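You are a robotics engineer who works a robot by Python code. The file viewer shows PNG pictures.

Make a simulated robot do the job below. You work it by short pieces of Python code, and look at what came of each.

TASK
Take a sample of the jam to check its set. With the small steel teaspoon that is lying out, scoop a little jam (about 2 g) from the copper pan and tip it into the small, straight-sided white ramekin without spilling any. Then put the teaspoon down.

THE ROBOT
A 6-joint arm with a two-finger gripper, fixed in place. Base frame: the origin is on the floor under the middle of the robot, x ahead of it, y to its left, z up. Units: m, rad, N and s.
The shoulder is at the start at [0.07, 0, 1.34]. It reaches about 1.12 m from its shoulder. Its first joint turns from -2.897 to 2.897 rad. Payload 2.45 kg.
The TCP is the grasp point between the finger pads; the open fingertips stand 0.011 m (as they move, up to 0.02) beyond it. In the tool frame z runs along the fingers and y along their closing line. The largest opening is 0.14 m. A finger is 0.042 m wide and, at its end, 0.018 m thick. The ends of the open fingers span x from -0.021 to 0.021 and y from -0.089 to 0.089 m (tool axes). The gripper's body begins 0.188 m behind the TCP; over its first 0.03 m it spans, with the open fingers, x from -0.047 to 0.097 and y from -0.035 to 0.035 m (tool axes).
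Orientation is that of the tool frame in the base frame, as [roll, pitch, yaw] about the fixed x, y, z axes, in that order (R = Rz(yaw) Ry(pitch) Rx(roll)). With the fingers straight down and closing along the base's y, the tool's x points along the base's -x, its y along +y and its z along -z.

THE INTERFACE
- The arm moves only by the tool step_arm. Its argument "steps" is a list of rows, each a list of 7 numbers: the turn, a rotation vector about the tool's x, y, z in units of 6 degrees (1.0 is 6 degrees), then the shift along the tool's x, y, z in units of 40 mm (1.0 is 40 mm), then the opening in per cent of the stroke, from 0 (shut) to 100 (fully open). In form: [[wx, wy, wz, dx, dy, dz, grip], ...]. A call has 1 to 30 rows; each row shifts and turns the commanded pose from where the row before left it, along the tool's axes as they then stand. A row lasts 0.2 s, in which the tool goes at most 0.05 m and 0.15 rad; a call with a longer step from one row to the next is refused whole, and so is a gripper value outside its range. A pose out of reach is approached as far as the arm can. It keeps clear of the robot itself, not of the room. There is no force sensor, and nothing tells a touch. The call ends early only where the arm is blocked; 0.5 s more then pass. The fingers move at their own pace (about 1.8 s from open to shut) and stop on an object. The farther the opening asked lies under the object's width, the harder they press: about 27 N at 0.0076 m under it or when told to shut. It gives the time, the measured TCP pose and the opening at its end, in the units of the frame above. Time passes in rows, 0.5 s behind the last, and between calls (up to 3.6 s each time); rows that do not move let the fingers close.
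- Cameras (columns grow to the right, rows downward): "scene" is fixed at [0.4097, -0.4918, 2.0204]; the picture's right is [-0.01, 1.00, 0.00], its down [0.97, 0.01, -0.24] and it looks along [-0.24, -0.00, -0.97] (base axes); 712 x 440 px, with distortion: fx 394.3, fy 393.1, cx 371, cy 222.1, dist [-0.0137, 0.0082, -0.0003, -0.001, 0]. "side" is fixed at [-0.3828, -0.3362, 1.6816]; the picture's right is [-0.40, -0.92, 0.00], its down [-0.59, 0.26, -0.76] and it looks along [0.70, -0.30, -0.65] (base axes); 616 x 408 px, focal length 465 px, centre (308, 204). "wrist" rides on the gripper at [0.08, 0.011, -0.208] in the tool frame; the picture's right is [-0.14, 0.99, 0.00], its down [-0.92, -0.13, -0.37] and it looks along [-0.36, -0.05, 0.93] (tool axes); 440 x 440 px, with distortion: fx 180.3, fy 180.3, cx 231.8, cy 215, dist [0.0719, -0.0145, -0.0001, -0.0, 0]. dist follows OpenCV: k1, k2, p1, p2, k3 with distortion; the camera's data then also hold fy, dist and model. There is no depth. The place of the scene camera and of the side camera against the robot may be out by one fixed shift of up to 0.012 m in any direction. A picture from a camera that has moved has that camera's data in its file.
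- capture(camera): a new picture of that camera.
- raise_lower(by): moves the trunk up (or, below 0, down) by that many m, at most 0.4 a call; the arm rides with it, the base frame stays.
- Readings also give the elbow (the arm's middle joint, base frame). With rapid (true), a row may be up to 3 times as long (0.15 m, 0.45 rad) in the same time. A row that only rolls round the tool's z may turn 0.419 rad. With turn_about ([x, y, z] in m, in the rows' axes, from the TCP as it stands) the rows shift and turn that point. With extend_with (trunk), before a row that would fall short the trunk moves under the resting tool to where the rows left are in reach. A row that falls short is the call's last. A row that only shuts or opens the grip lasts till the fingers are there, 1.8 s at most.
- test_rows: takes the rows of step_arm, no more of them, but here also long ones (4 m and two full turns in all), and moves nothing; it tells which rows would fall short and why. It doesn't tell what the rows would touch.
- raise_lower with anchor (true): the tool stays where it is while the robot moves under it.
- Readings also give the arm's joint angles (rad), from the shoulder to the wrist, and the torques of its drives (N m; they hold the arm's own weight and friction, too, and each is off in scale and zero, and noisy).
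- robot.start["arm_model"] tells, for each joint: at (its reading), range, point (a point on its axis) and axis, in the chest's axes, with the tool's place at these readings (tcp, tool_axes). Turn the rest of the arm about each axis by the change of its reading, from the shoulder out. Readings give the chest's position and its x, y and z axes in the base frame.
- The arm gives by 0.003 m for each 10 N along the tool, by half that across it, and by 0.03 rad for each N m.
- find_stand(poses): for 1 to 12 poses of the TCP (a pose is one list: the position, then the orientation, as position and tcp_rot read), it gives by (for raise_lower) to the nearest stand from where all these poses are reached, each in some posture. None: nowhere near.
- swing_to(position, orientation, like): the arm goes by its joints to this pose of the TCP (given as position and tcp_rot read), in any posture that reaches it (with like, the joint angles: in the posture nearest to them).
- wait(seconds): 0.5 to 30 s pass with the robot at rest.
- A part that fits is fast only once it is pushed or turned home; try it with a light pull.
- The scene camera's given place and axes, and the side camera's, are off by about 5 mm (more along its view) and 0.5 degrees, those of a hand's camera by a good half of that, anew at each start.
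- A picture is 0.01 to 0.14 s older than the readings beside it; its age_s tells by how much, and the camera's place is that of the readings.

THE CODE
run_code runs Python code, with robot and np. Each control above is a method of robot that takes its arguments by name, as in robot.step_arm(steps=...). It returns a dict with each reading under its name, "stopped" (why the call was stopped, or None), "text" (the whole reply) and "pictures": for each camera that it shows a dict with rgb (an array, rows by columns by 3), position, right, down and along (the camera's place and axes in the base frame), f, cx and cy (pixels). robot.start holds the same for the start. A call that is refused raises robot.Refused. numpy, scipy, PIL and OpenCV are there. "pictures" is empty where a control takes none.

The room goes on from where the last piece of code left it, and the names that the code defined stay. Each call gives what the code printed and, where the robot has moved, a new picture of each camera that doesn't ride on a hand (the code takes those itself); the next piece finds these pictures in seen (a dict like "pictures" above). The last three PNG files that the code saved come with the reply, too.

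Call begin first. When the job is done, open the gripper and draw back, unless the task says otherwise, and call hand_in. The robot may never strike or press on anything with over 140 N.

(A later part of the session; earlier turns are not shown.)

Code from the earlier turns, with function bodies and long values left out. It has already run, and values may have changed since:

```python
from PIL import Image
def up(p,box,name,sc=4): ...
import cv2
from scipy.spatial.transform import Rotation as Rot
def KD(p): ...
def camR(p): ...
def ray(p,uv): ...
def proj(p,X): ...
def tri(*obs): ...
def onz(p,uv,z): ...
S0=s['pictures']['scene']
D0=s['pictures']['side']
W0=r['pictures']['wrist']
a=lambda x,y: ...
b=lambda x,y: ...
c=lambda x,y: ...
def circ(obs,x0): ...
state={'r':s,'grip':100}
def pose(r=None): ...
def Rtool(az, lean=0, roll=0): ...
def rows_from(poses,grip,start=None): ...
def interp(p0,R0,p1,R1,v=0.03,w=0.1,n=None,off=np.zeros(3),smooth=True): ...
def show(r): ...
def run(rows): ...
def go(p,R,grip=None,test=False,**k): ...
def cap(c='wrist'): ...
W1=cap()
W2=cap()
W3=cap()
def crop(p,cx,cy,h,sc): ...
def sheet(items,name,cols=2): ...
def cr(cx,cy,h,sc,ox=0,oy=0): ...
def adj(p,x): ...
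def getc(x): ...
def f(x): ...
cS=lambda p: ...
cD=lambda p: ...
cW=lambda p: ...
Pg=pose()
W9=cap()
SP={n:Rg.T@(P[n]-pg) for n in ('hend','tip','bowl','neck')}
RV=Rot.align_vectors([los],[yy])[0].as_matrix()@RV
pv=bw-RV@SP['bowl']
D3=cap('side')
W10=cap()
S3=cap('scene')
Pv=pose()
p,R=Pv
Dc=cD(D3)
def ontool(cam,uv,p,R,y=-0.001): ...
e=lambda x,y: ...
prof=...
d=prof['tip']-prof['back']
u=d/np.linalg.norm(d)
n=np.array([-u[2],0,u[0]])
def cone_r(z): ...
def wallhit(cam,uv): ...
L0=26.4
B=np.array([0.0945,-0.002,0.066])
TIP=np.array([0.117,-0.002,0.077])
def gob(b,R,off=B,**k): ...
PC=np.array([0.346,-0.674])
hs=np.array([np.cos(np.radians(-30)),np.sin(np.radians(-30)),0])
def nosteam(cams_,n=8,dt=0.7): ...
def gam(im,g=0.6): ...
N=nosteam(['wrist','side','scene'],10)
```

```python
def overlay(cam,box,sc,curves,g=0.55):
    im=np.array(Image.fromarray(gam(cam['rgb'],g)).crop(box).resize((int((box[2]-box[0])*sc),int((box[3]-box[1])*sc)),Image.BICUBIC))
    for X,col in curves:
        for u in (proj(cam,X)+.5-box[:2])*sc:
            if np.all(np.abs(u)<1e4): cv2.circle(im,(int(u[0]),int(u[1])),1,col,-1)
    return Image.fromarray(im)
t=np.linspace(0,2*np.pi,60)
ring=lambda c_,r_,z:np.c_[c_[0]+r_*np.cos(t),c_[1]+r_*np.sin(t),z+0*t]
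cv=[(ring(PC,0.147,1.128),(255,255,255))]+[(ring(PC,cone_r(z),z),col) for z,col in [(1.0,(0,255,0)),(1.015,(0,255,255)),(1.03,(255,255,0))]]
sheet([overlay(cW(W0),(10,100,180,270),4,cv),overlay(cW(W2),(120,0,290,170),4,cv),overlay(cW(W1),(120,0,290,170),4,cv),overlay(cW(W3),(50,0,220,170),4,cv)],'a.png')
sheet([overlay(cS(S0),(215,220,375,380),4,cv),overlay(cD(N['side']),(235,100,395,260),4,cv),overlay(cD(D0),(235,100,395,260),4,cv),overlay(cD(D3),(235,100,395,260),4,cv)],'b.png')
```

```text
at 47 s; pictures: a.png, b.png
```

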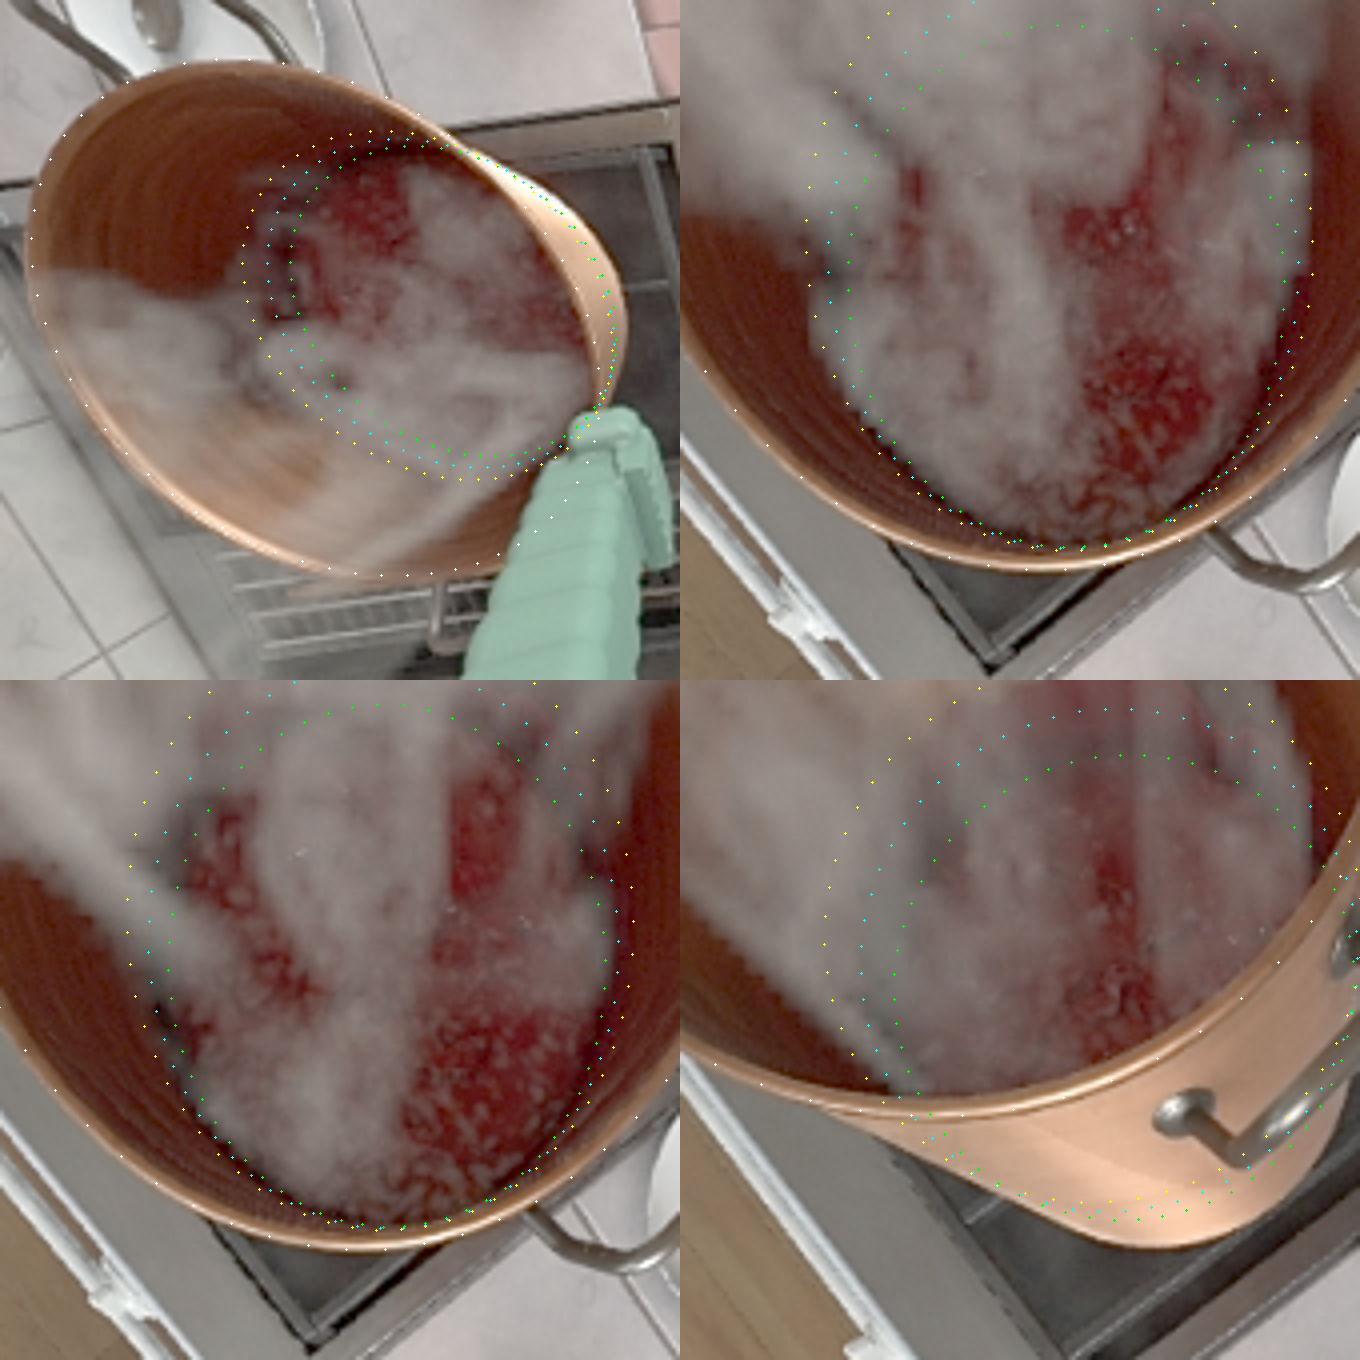

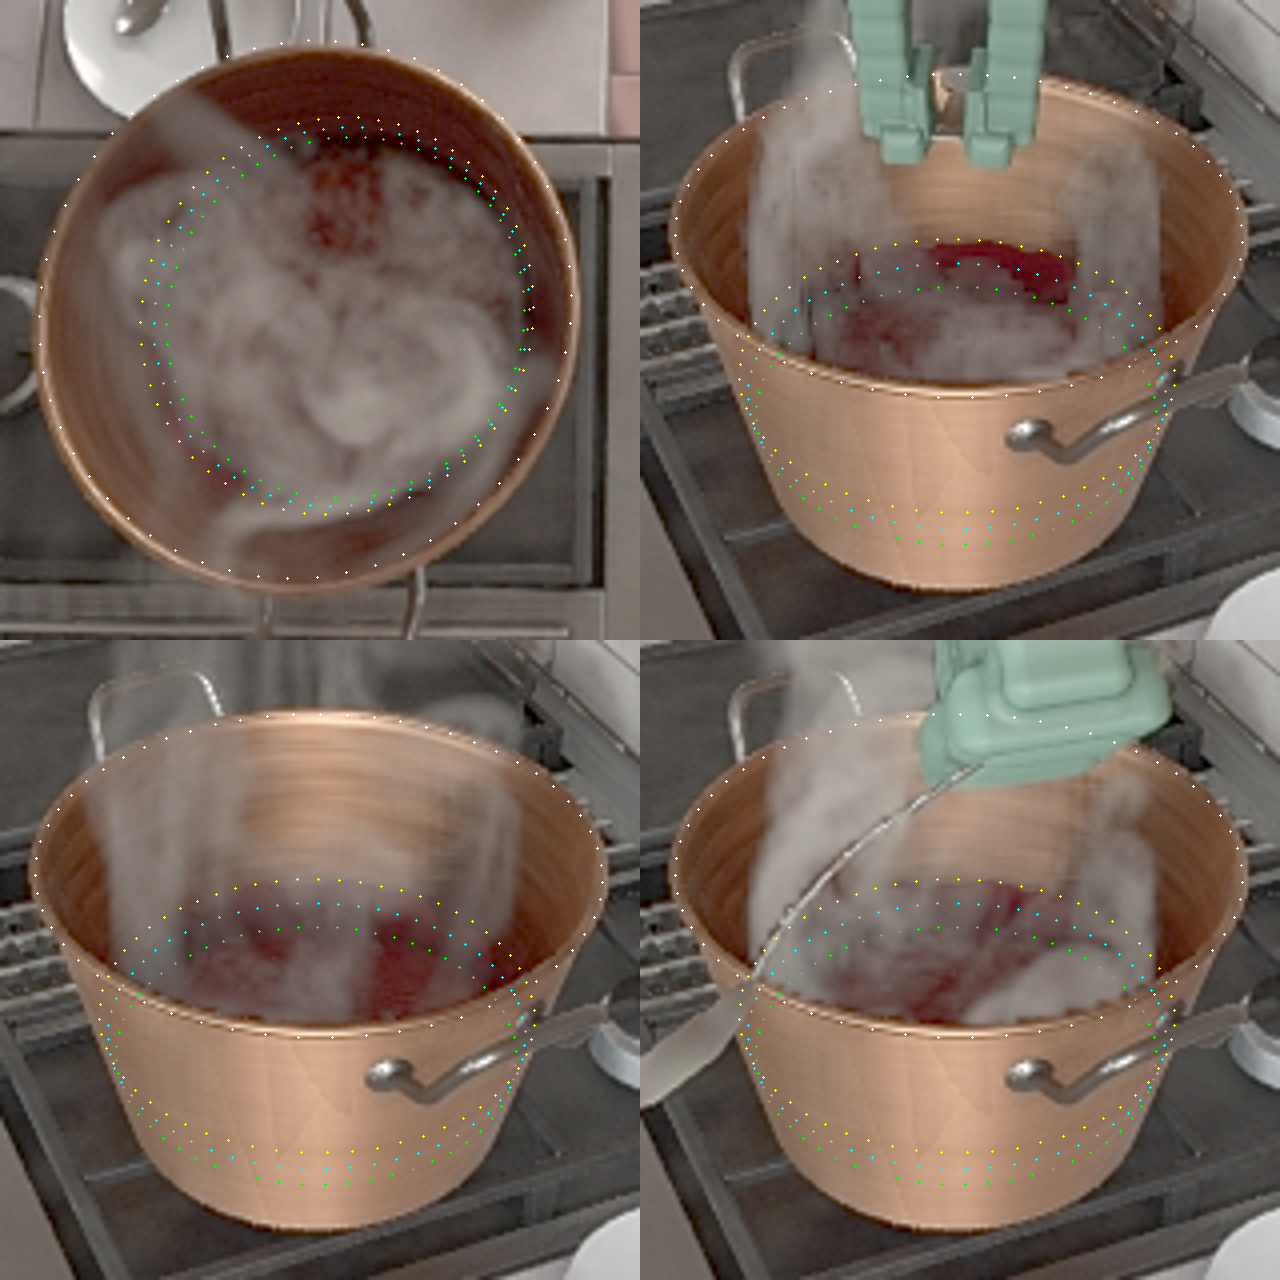

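```python
FP=np.array([[x_,y_*(0.026+0.026*(0.02-z_)/0.2),z_] for z_ in np.linspace(0.021,-0.19,15) for x_ in (-0.021,0.021) for y_ in (-1,1)])
def panclear(b,R):
    p=np.array(b)-R@B;X=np.vstack([p+FP@R.T,p+R@TIP]);m=X[:,2]<1.135
    r_=np.hypot(*(X[:,:2]-PC).T)
    return round(float(np.min(cone_r(X[m,2])-r_[m])),4) if m.any() else None, round(float((p+FP@R.T)[:,2].min()),4)
BX=np.r_[PC,0]+hs*0.055
for z_,tl in [(1.04,30),(0.99,30),(0.99,20),(1.0,15),(1.02,10),(1.04,0),(1.06,0)]: print(z_,tl,panclear(BX+[0,0,z_],Rtool(-30,L0-tl)))
ims=[]
def look(tag=None):
    w=cap();p,R=pose();print('  bowl',p+R@B,'tip',p+R@TIP);return w
def spcrop(w,g=0.7,sc=8):
    return Image.fromarray(gam(w['rgb'],g)).crop((190,102,250,172)).resize((60*sc,70*sc),Image.BICUBIC)
for z_ in (1.05,1.025,1.015):
    gob(BX+[0,0,z_],Rtool(-30,L0-30),v=0.025);ims.append(look())
sheet([spcrop(w) for w in ims],'a.png',3)
```

```text
1.04 30 (0.043, 1.0895)
0.99 30 (0.0304, 1.0395)
0.99 20 (0.0296, 1.0218)
1.0 15 (0.032, 1.0213)
1.02 10 (0.0371, 1.0306)
1.04 0 (0.0212, 1.029)
1.06 0 (0.0298, 1.049)
t 48.8 pos [0.3128, -0.6584, 1.1216] rot [3.135, 0.068, -0.529] gap 0.0146 stopped None
  q [1.196, 0.902, 0.0, 1.101, -0.051, 1.185, 2.494] tau [-1.04, -33.36, 1.1, -10.05, 0.15, -0.08, -0.02] elbow [0.2001, -0.326, 1.5656] chest 1.3399
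  err [-0.0017 -0.0003 -0.0002] [-0.1772  0.4454 -0.2848]
  bowl [ 0.3911 -0.7024  1.0493] tip [ 0.4098 -0.7134  1.0368]
t 49.5 pos [0.3137, -0.659, 1.0973] rot [-3.138, 0.064, -0.528] gap 0.0146 stopped None
  q [1.199, 0.935, 0.0, 1.103, -0.04, 1.155, 2.487] tau [-0.87, -33.94, 1.3, -9.93, 0.18, -0.11, 0.13] elbow [0.1989, -0.3332, 1.5549] chest 1.3399
  err [-0.0008 -0.0009  0.0005] [ 0.2113 -0.0452 -0.2652]
  bowl [ 0.3926 -0.7025  1.0254] tip [ 0.4115 -0.7134  1.013 ]
t 50.2 pos [0.3144, -0.6574, 1.0873] rot [-3.136, 0.065, -0.518] gap 0.0146 stopped None
  q [1.199, 0.946, 0.0, 1.114, -0.04, 1.136, 2.48] tau [-1.6, -33.61, 1.21, -10.26, 0.16, -0.08, 0.16] elbow [0.2004, -0.3371, 1.5483] chest 1.3399
  err [-0.0001  0.0007  0.0005] [ 0.3392 -0.0514  0.3003]
  bowl [ 0.3938 -0.6999  1.0153] tip [ 0.4127 -0.7106  1.0029]
at 51 s; pictures: scene, side, a.png
```

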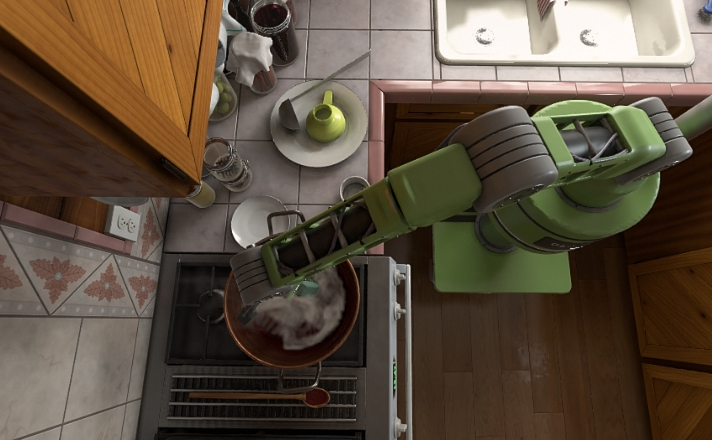

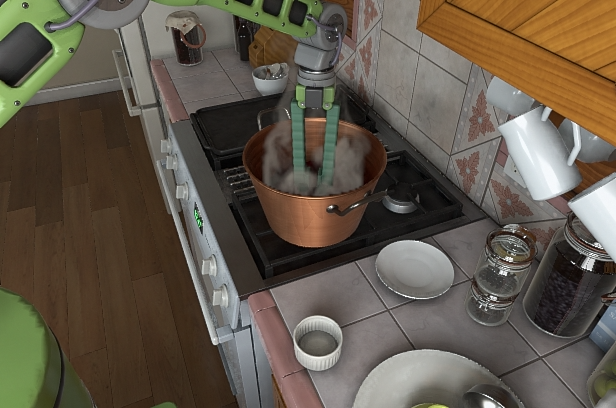

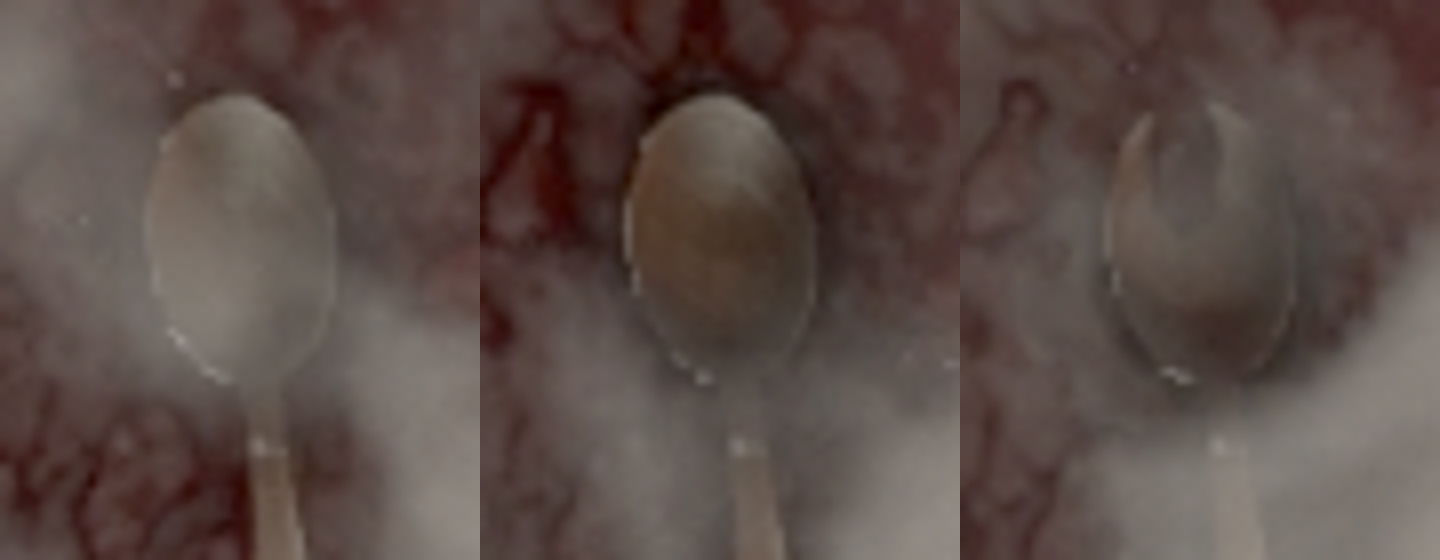

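```python
ims=[]
gob(BX+[0,0,0.996]+hs*0.003,Rtool(-30,L0-20),v=0.008,w=0.04);ims.append(look())
gob(BX+[0,0,1.012]+hs*0.003,Rtool(-30,L0-12),v=0.005,w=0.04);ims.append(look())
gob(BX+[0,0,1.04]+hs*0.003,Rtool(-30,L0-12),v=0.008,w=0.04);ims.append(look())
sheet([spcrop(w) for w in ims],'a.png',3)
```

```text
t 52.2 pos [0.306, -0.654, 1.0496] rot [3.132, -0.115, -0.525] gap 0.0146 stopped None
  q [1.255, 0.866, 0.0, 1.389, 0.099, 0.799, 2.346] tau [-1.36, -31.52, 1.65, -9.66, 0.32, -0.17, 0.04] elbow [0.175, -0.3255, 1.5769] chest 1.3399
  err [-0.0015  0.0001 -0.0015] [-0.5674  0.1098 -0.1424]
  bowl [ 0.3945 -0.7037  0.9949] tip [ 0.4149 -0.7156  0.9865]
t 53.8 pos [0.3038, -0.6511, 1.0516] rot [-3.134, -0.251, -0.529] gap 0.0146 stopped None
  q [1.309, 0.81, 0.0, 1.524, 0.302, 0.656, 2.135] tau [-1.82, -30.58, 1.19, -8.99, 0.35, -0.3, 0.06] elbow [0.157, -0.3204, 1.5984] chest 1.3399
  err [ 0.0021 -0.0003 -0.0008] [ 0.3738 -0.1955 -0.2013]
  bowl [ 0.3982 -0.7034  1.0112] tip [ 0.4195 -0.7157  1.0061]
t 56.2 pos [0.301, -0.6497, 1.0807] rot [3.139, -0.252, -0.519] gap 0.0146 stopped None
  q [1.312, 0.759, 0.0, 1.532, 0.284, 0.689, 2.142] tau [-1.34, -29.87, 0.71, -9.76, 0.44, -0.25, 0.1] elbow [0.1509, -0.3048, 1.6136] chest 1.3399
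  err [-0.0007  0.0011  0.0003] [-0.144   0.0382  0.2265]
  bowl [ 0.3957 -0.7017  1.0403] tip [ 0.4169 -0.7139  1.0353]
at 56 s; pictures: scene, side, a.png
```

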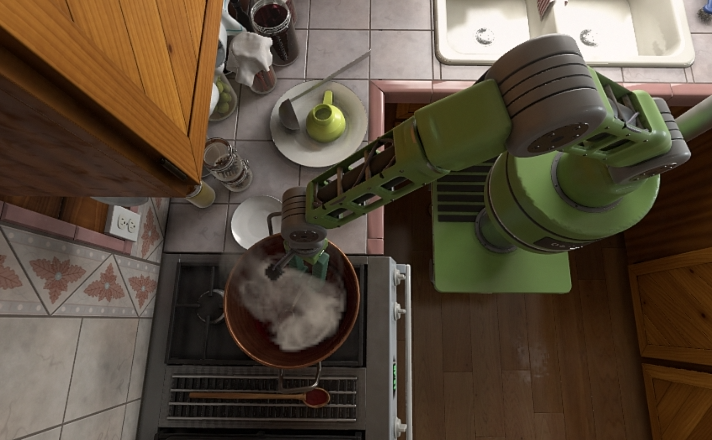

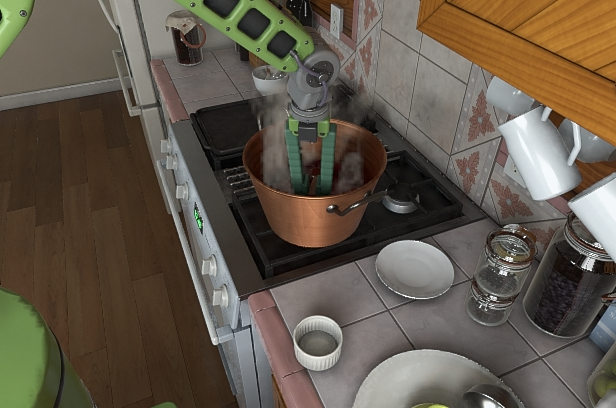

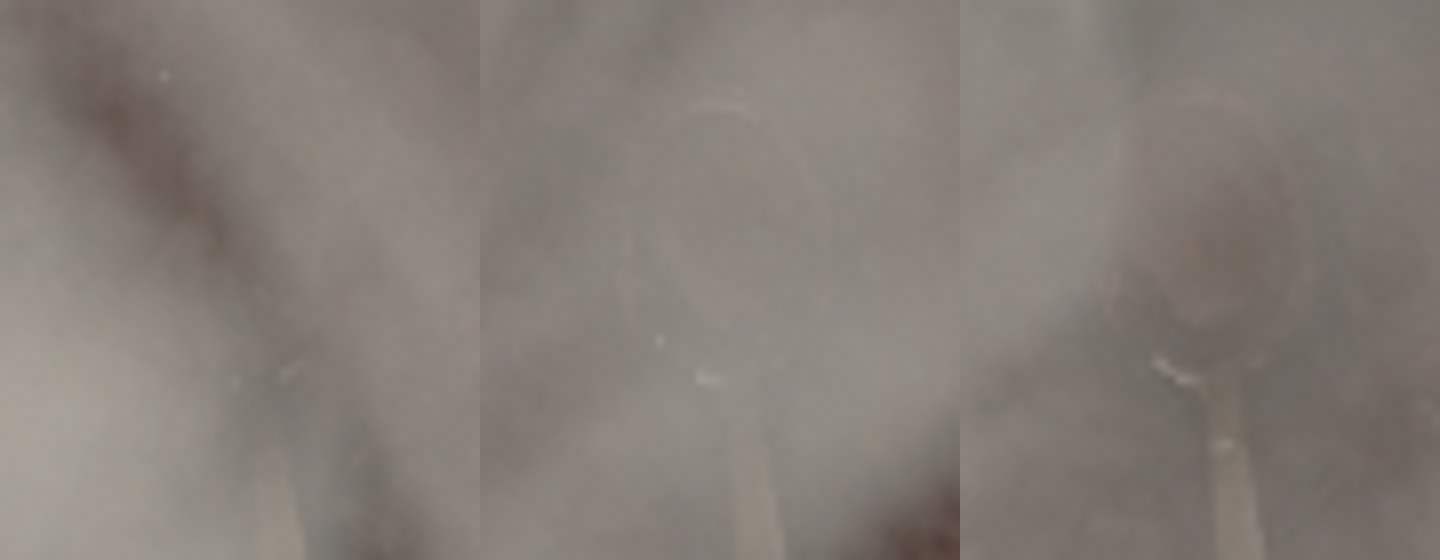

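```python
ims=[]
gob(BX+[0,0,1.08],Rtool(-30,L0),v=0.012,w=0.04);ims.append(look())
gob(BX+[0,0,1.13],Rtool(-30,L0),v=0.012,w=0.04);ims.append(look())
gob(np.r_[PC,1.18]+hs*0.0,Rtool(-30,L0),v=0.015,w=0.04);ims.append(look())
sheet([spcrop(w) for w in ims],'a.png',3)
up(ims[-1],None,'b.png',2)
```

```text
t 58.2 pos [0.297, -0.6465, 1.097] rot [3.141, -0.46, -0.529] gap 0.0146 stopped None
  q [1.393, 0.682, 0.0, 1.709, 0.7, 0.55, 1.709] tau [-1.26, -28.13, 1.03, -8.69, 0.59, -0.22, 0.12] elbow [0.1224, -0.2883, 1.6372] chest 1.3399
  err [ 0.0031 -0.0003 -0.0001] [-0.0042  0.0533 -0.3246]
  bowl [ 0.3964 -0.7023  1.0798] tip [ 0.418  -0.715   1.0799]
t 60.5 pos [0.2916, -0.6468, 1.1468] rot [3.14, -0.459, -0.518] gap 0.0146 stopped None
  q [1.4, 0.607, 0.0, 1.688, 0.613, 0.632, 1.799] tau [-1.28, -25.84, 1.36, -10.33, 0.66, -0.21, 0.0] elbow [0.1149, -0.2664, 1.6573] chest 1.3399
  err [-0.0023 -0.0006 -0.0003] [-0.0206  0.1285  0.2803]
  bowl [ 0.3915 -0.7016  1.1295] tip [ 0.4133 -0.714   1.1296]
t 62.4 pos [0.247, -0.6189, 1.1969] rot [-3.137, -0.456, -0.522] gap 0.0146 stopped None
  q [1.473, 0.475, 0.0, 1.763, 0.583, 0.716, 1.78] tau [-1.37, -23.84, 1.02, -10.5, 0.64, -0.16, 0.14] elbow [0.0944, -0.2246, 1.692] chest 1.3399
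  err [ 0.0007 -0.0002 -0.0002] [0.3408 0.1188 0.208 ]
  bowl [ 0.3469 -0.6737  1.1793] tip [ 0.3686 -0.6861  1.1793]
at 62 s; pictures: scene, side, a.png, b.png
```

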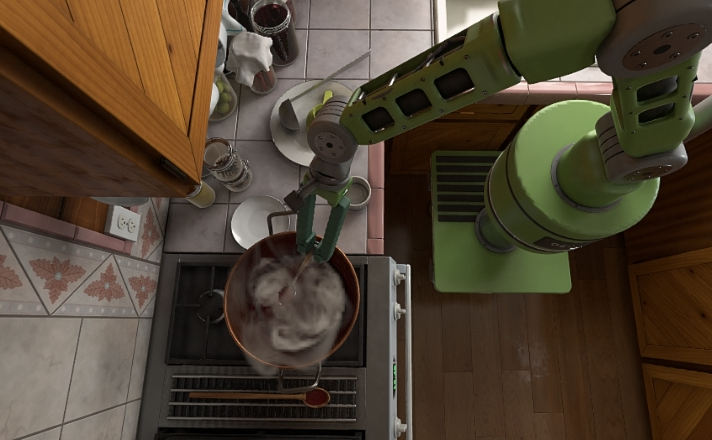

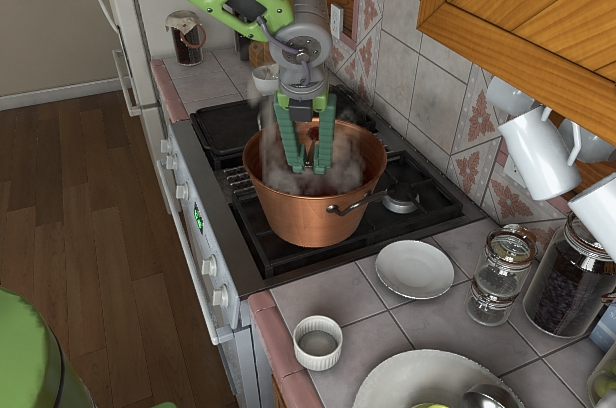

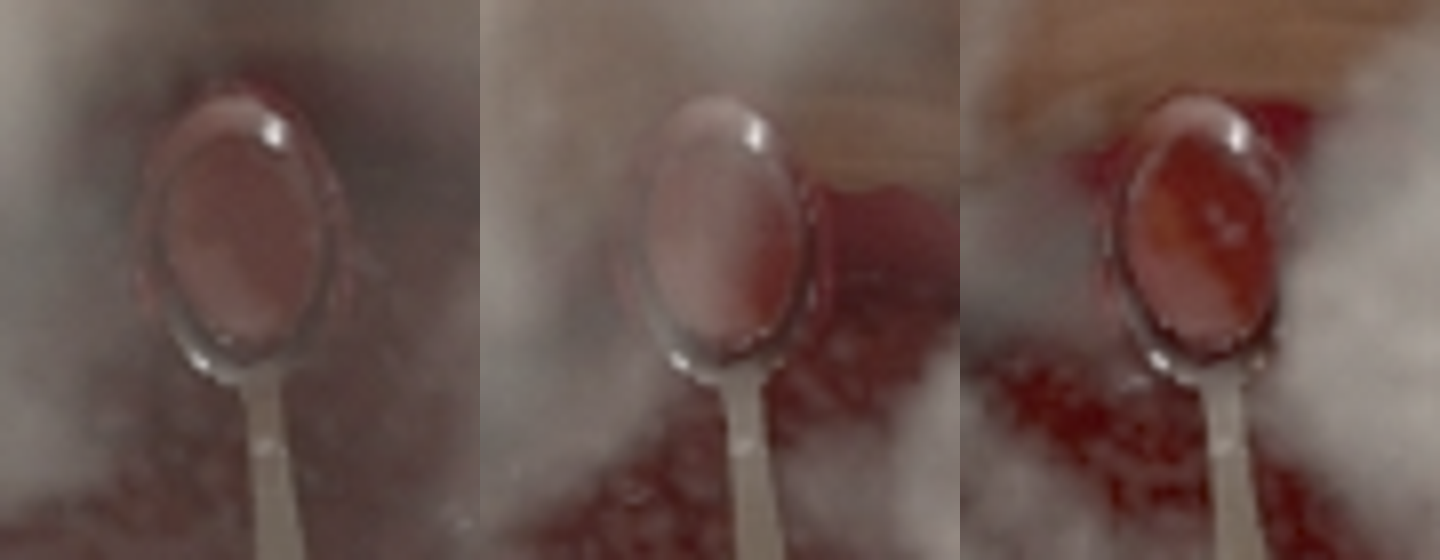

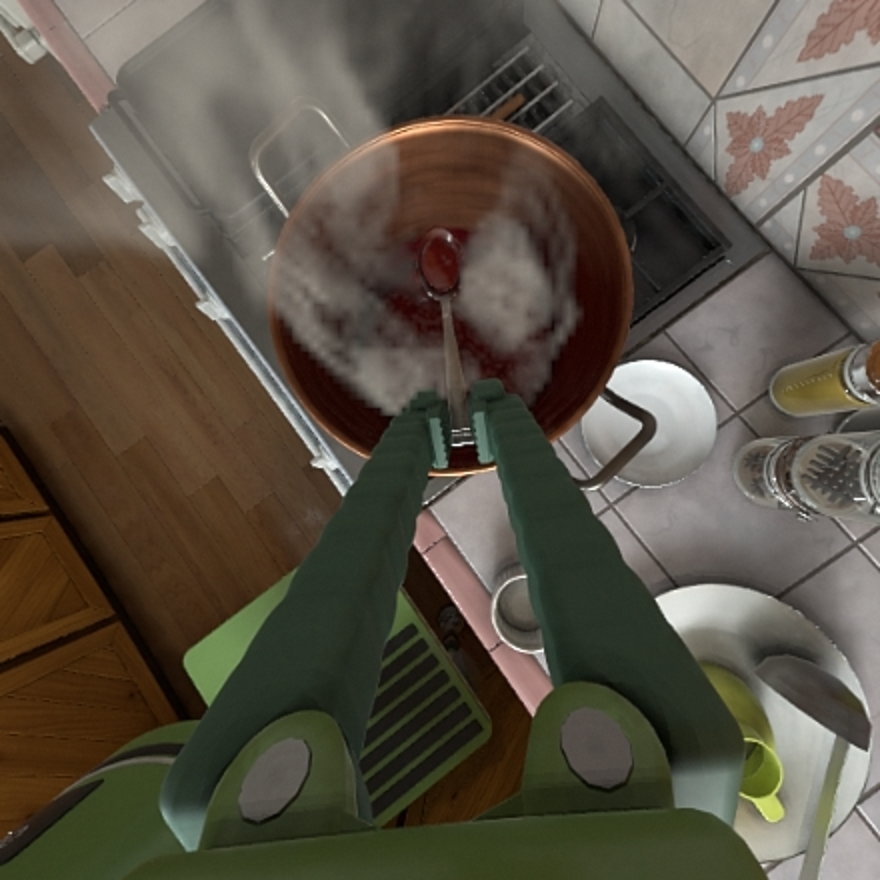

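```python
ims=[];sd=[]
for i in range(6):
    state['r']=robot.wait(seconds=3);ims.append(cap());sd.append(cap('side'))
sheet([spcrop(w,sc=7) for w in ims],'a.png',3)
sheet([Image.fromarray(gam(w['rgb'],0.7)).crop((280,110,340,190)).resize((420,560),Image.BICUBIC) for w in sd],'b.png',3)
```

```text
at 80 s; pictures: scene, side, a.png, b.png
```

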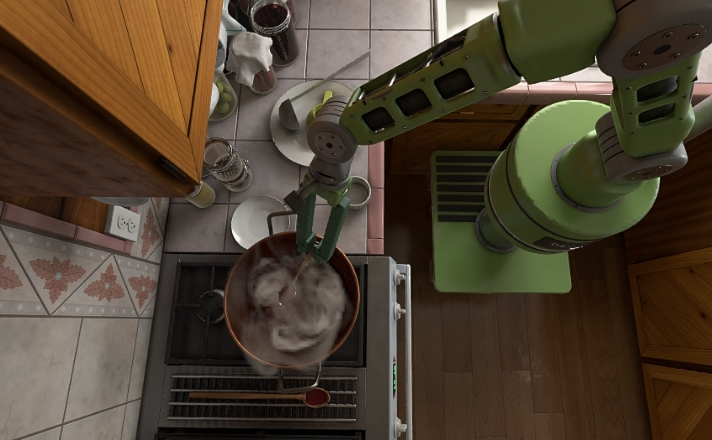

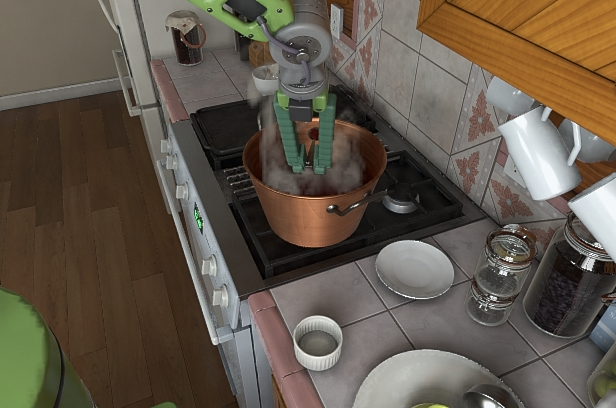

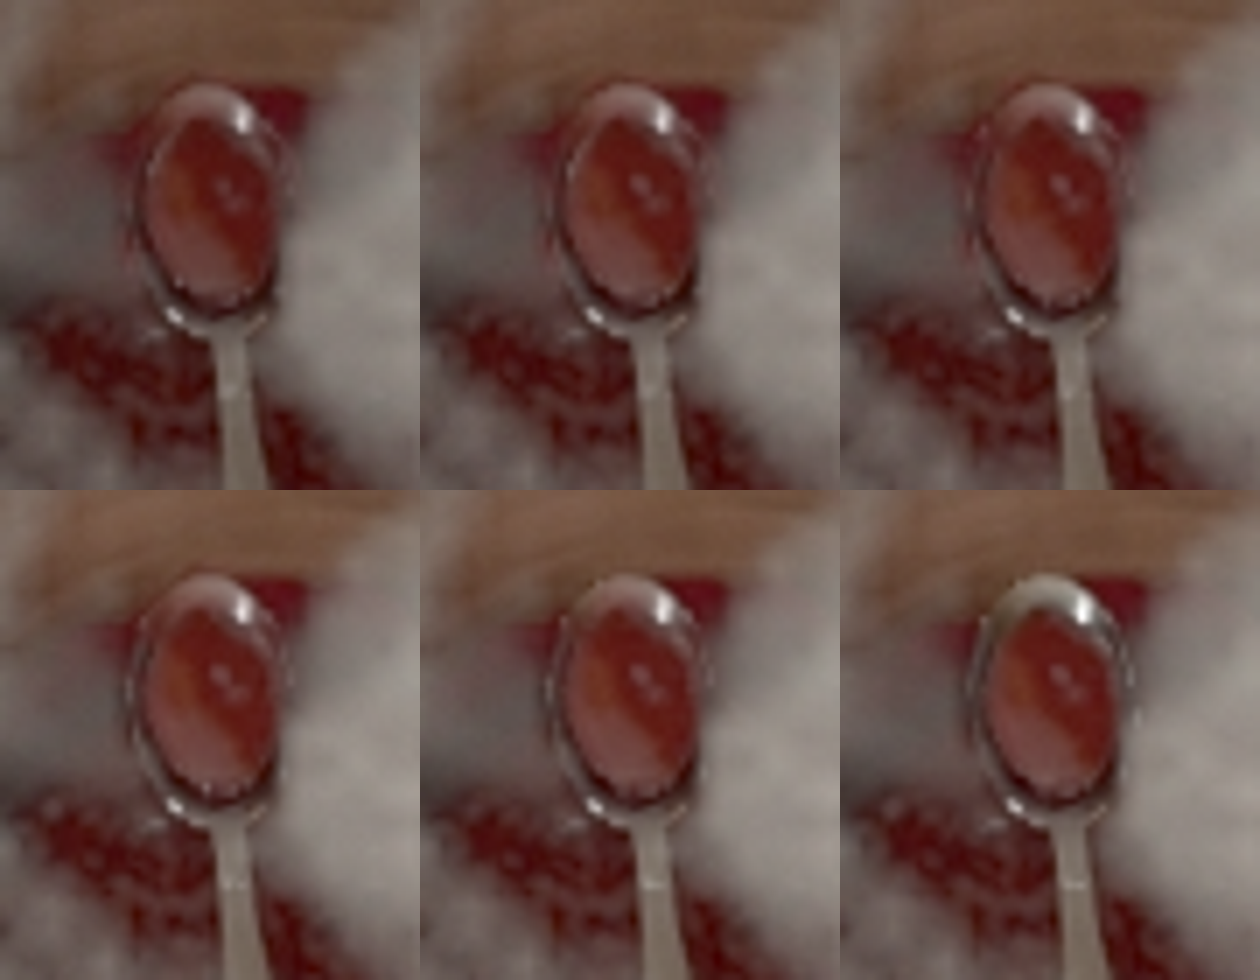

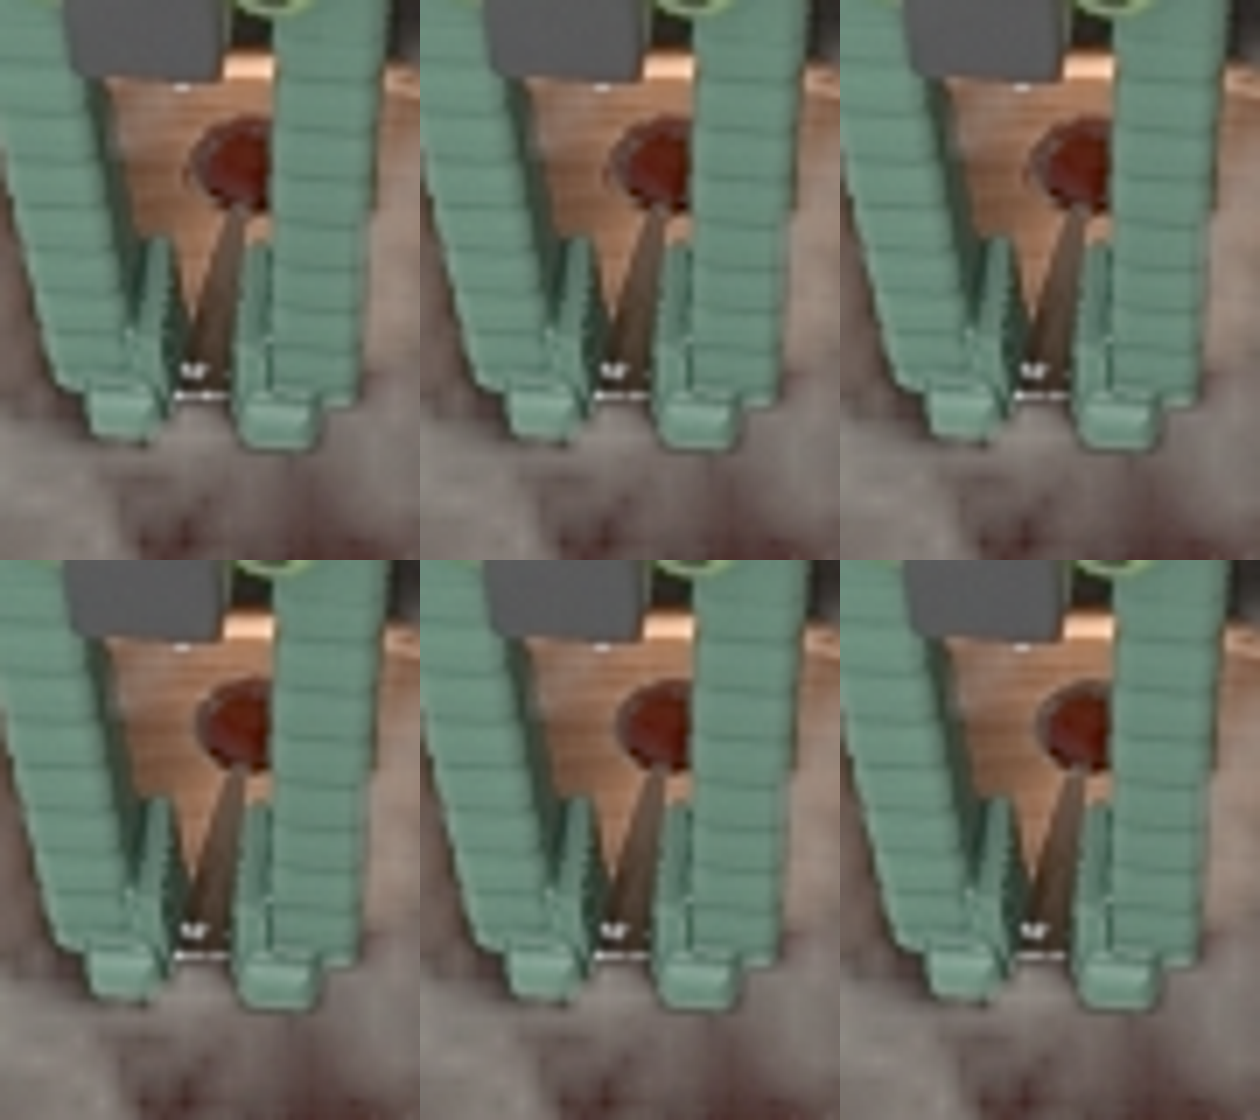

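```python
Wp=ims[-1]
U_=np.array([np.cos(np.radians(L0)),0,np.sin(np.radians(L0))]);N_=np.array([-U_[2],0,U_[0]]);Y_=np.array([0,1.,0])
def rect(w,pr,depth=0.0,sc=12,g=0.7):
    # picture resampled on a plane parallel to the bowl's rim, 'depth' below it; sc px per mm
    p,R=pr;us,ys=np.meshgrid(np.arange(32,-32,-1/sc)/1000,np.arange(-22,22,1/sc)/1000,indexing='ij')
    X=B+us[...,None]*U_+ys[...,None]*Y_+depth*N_
    uv=proj(cW(w),p+X.reshape(-1,3)@R.T).reshape(*us.shape,2).astype(np.float32)
    im=cv2.remap(gam(w['rgb'],g),uv[...,0],uv[...,1],cv2.INTER_CUBIC)
    for k in range(0,65,5): cv2.line(im,(0,int((k+2)*sc)),(10,int((k+2)*sc)),(255,255,0),1)
    return Image.fromarray(im)
Pp=pose()
sheet([rect(W9,Pg if False else (np.array([0.0259,-0.7872,0.986]),Rot.from_euler('xyz',[3.139,-0.449,-0.534]).as_matrix())),rect(Wp,Pp,0),rect(Wp,Pp,0.003)],'a.png',3)
# profile from the side picture, resampled in bowl axes
p,R=Pv;sc=20
us,ns=np.meshgrid(np.arange(-32,32,1/sc)/1000,np.arange(-8,16,1/sc)/1000)
X=B+us[...,None]*U_+ns[...,None]*N_
uv=proj(cD(D3),p+X.reshape(-1,3)@R.T).reshape(*us.shape,2).astype(np.float32)
im=cv2.remap(gam(D3['rgb'],0.6),uv[...,0],uv[...,1],cv2.INTER_CUBIC)
for k in range(-30,31,5):
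    for j in range(-5,16,5): cv2.circle(im,((k+32)*sc,(j+8)*sc),2,(255,255,0),-1)
Image.fromarray(im).save('b.png')
```

```text
at 80 s; pictures: a.png, b.png
```

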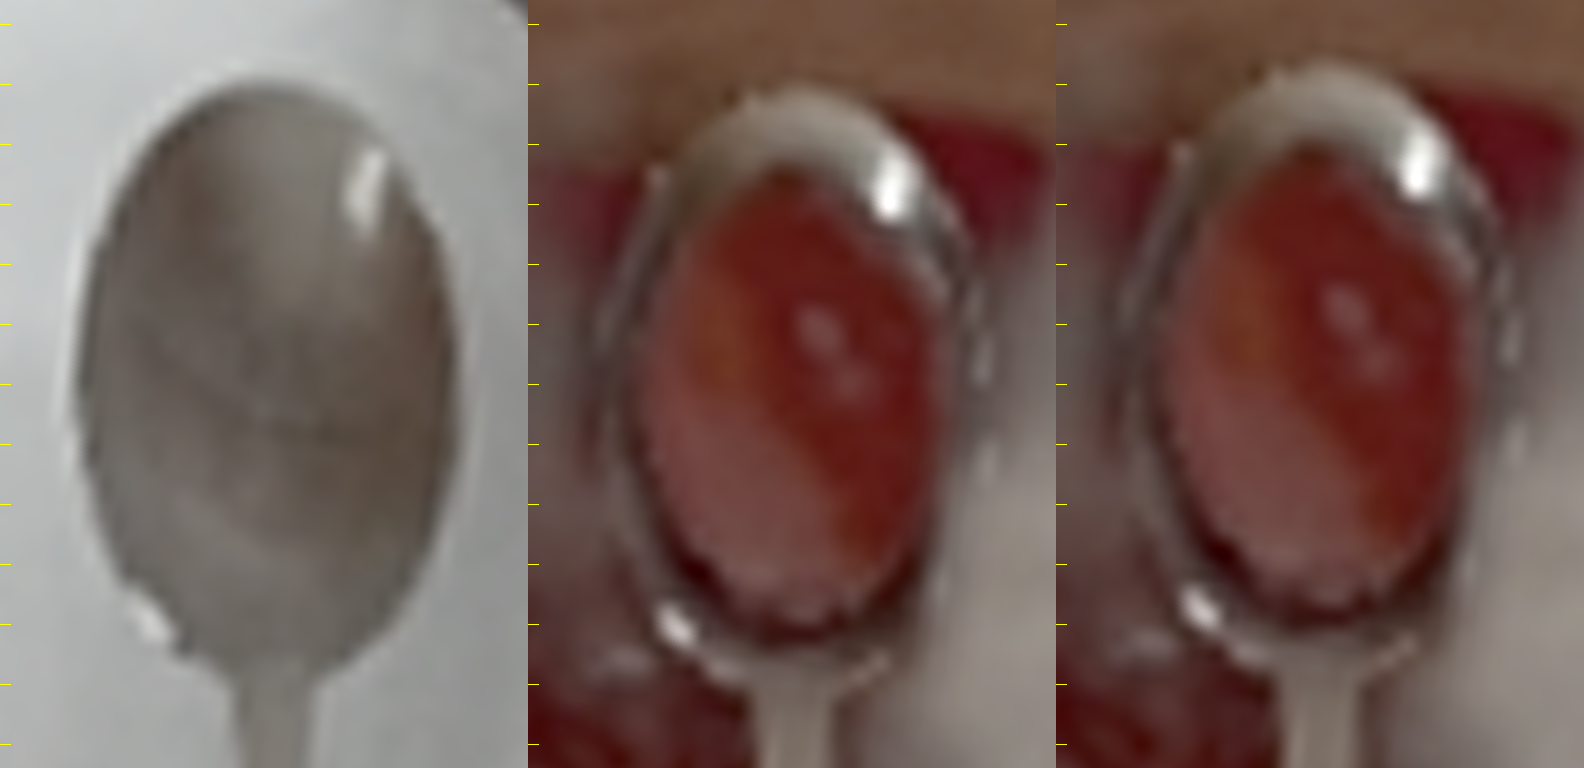

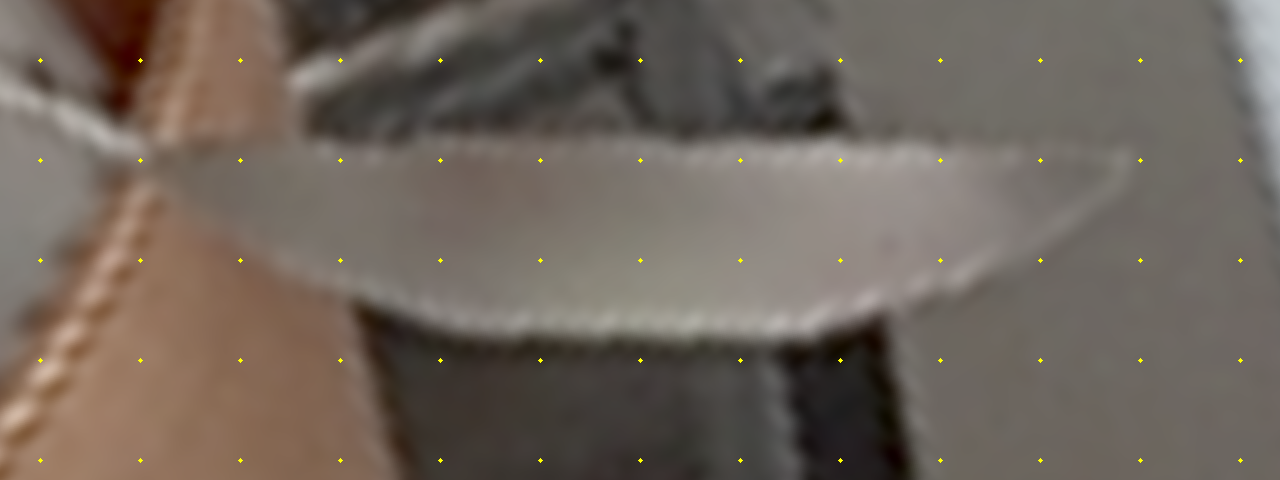

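```python
gu,gy=np.meshgrid(np.arange(-25,25,.2),np.arange(-17,17,.2),indexing='ij')
rho=np.sqrt((gu/24.6)**2+(gy/15.8)**2)
outer=np.interp(rho,[0,0.35,0.45,0.62,0.7,0.81,0.9,1.0],[9.5,9.4,8.8,7.1,6.2,4.4,2.6,0.3])
for th in (1.0,1.6):
    dep=np.where(rho<1,np.maximum(outer-th*np.interp(rho,[0,.35,.7,1],[1,1,1.15,1.3]),0),0)
    def pool(level): m=dep>level; return (dep-level)[m].sum()*.04/1000,np.ptp(gy[m]),np.ptp(gu[m])
    print('th',th,'full',pool(0.01))
    for lv in (2.5,3,3.5,4,4.5,5): print('  level',lv,np.round(pool(lv),2))
    for tl in (8,10,12,14,15,16,18,20,25,30):
        k=np.tan(np.radians(tl));surf=(24-gu)*k
        print('  tilt',tl,round(np.clip(dep-np.maximum(surf,0),0,None).sum()*.04/1000,2),end=';')
    print()
```

```text
th 1.0 full (np.float64(5.606623630858642), np.float64(29.999999999999893), np.float64(46.799999999999834))
  level 2.5 [ 3.13 26.4  41.2 ]
  level 3 [ 2.71 25.6  40.  ]
  level 3.5 [ 2.31 24.8  38.8 ]
  level 4 [ 1.94 24.   37.2 ]
  level 4.5 [ 1.6 22.8 36. ]
  level 5 [ 1.28 22.   34.4 ]
  tilt 8 2.61;  tilt 10 2.08;  tilt 12 1.62;  tilt 14 1.24;  tilt 15 1.07;  tilt 16 0.93;  tilt 18 0.68;  tilt 20 0.49;  tilt 25 0.2;  tilt 30 0.05;
th 1.6 full (np.float64(4.873798118745243), np.float64(29.199999999999896), np.float64(45.19999999999984))
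  level 2.5 [ 2.58 25.2  39.6 ]
  level 3 [ 2.19 24.4  38.  ]
  level 3.5 [ 1.84 23.6  36.8 ]
  level 4 [ 1.51 22.4  35.2 ]
  level 4.5 [ 1.2 21.6 33.6]
  level 5 [ 0.93 20.4  31.6 ]
  tilt 8 2.11;  tilt 10 1.64;  tilt 12 1.24;  tilt 14 0.9;  tilt 15 0.76;  tilt 16 0.64;  tilt 18 0.45;  tilt 20 0.3;  tilt 25 0.09;  tilt 30 0.01;
at 80 s; pictures: none, as the robot has not moved
```

```python
def trim(tl,hold):
    gob(np.r_[PC,1.10]+hs*0.04,Rtool(-30,L0),v=0.02,w=0.04)
    p,R=pose();R1=Rtool(-30,L0-tl);b_=p+R@B
    a1=interp(p,R,b_-R1@B,R1,off=B,n=6)
    run(rows_from(a1+[a1[-1]]*int(hold/0.2),0));w1=cap();p1=pose()
    gob(b_,Rtool(-30,L0),n=6)
    gob(np.r_[PC,1.18],Rtool(-30,L0),v=0.02,w=0.04)
    state['r']=robot.wait(seconds=2)
    return (w1,p1),(cap(),pose())
t1,t2=trim(15,2.5)
sheet([rect(Wp,Pp,0.003),rect(*t1,0.003),rect(*t2,0.003)],'a.png',3)
```

```text
t 82.2 pos [0.2801, -0.6389, 1.1166] rot [3.137, -0.468, -0.527] gap 0.0146 stopped None
  q [1.419, 0.63, 0.0, 1.747, 0.703, 0.569, 1.686] tau [-1.78, -27.87, 0.91, -8.96, 0.81, -0.22, 0.0] elbow [0.1133, -0.2718, 1.6518] chest 1.3399
  err [-0.0008 -0.0002 -0.0005] [-0.4114 -0.2406 -0.3127]
t 85.8 pos [0.2881, -0.6444, 1.1479] rot [-3.141, -0.198, -0.521] gap 0.0146 stopped None
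  q [1.311, 0.675, 0.0, 1.478, 0.187, 0.855, 2.238] tau [-1.32, -29.17, 0.74, -10.16, 0.44, -0.29, 0.02] elbow [0.1461, -0.2791, 1.6409] chest 1.3399
t 87.5 pos [0.28, -0.6393, 1.1187] rot [-3.142, -0.465, -0.521] gap 0.0146 stopped None
  q [1.422, 0.632, 0.0, 1.74, 0.695, 0.583, 1.688] tau [-1.27, -26.65, 1.15, -9.26, 0.6, -0.09, 0.09] elbow [0.109, -0.2767, 1.6507] chest 1.3399
  err [0.0001 0.0003 0.0013] [-0.1391 -0.1998  0.1385]
t 89.6 pos [0.2445, -0.6189, 1.1949] rot [-3.141, -0.456, -0.523] gap 0.0146 stopped None
  q [1.475, 0.478, 0.0, 1.766, 0.583, 0.709, 1.778] tau [-1.29, -24.45, 1.21, -10.61, 0.58, -0.16, 0.03] elbow [0.0925, -0.2208, 1.6917] chest 1.3399
  err [-0.0018 -0.0002 -0.0022] [0.1629 0.2214 0.0493]
at 92 s; pictures: scene, side, a.png
```

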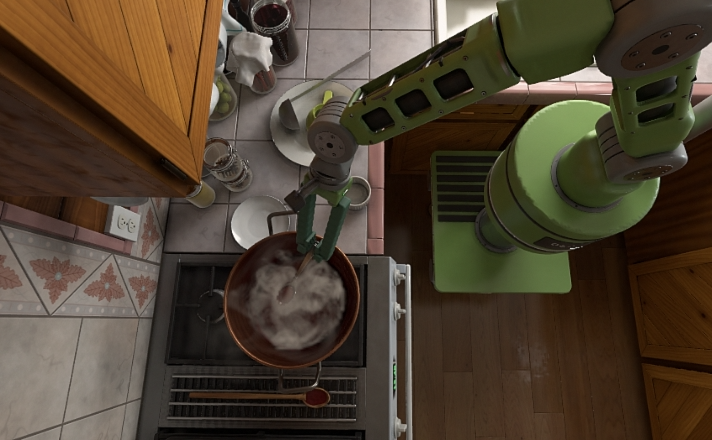

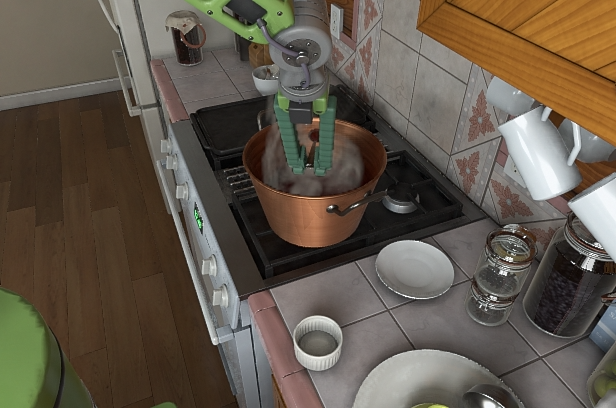

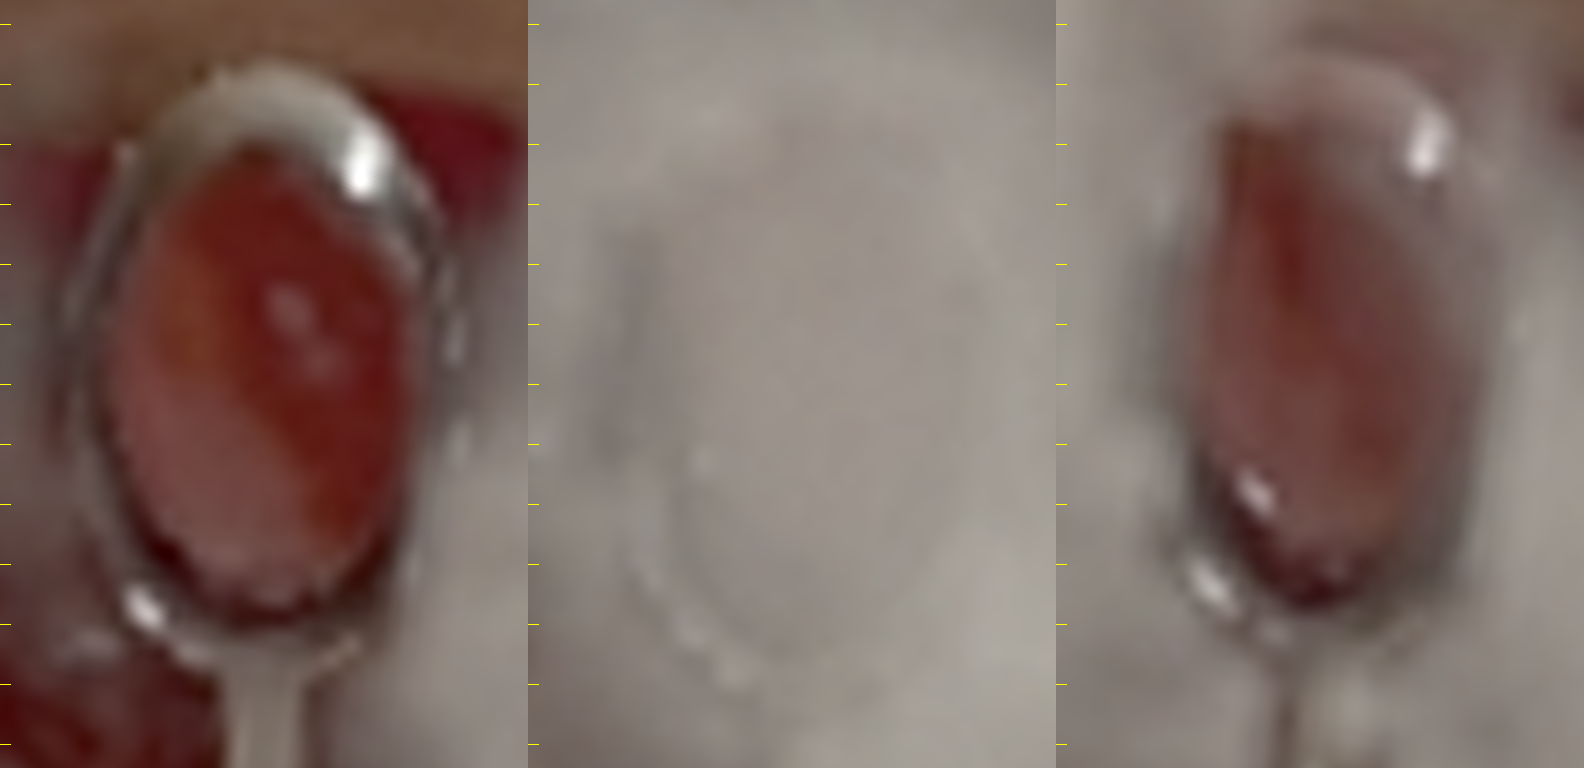

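```python
state['r']=robot.wait(seconds=20)
o=[(cap(),pose())]
gob(np.r_[PC,1.19]+[-0.05,0.05,0],Rtool(-30,L0),v=0.02,w=0.04);o.append((cap(),pose()))
gob(np.r_[PC,1.19]+[-0.07,0.07,0],Rtool(-30,L0),v=0.02,w=0.04);o.append((cap(),pose()))
sheet([rect(*q_,0.003) for q_ in o],'a.png',3)
```

```text
t 113.5 pos [0.1983, -0.5697, 1.2108] rot [-3.135, -0.461, -0.525] gap 0.0146 stopped None
  q [1.562, 0.356, 0.0, 1.923, 0.625, 0.721, 1.656] tau [-0.82, -21.12, 0.65, -9.58, 0.68, -0.13, 0.16] elbow [0.0705, -0.1848, 1.7163] chest 1.3399
  err [ 0.002  -0.001   0.0037] [ 0.2862 -0.1809  0.0877]
t 114.4 pos [0.1747, -0.5471, 1.2049] rot [-3.14, -0.457, -0.525] gap 0.0146 stopped None
  q [1.607, 0.316, 0.0, 2.0, 0.646, 0.705, 1.587] tau [-1.95, -20.24, 1.45, -9.36, 0.68, -0.08, 0.07] elbow [0.0615, -0.168, 1.7235] chest 1.3399
  err [-0.0016  0.0016 -0.0022] [ 0.1789  0.1459 -0.0399]
at 114 s; pictures: scene, side, a.png
```

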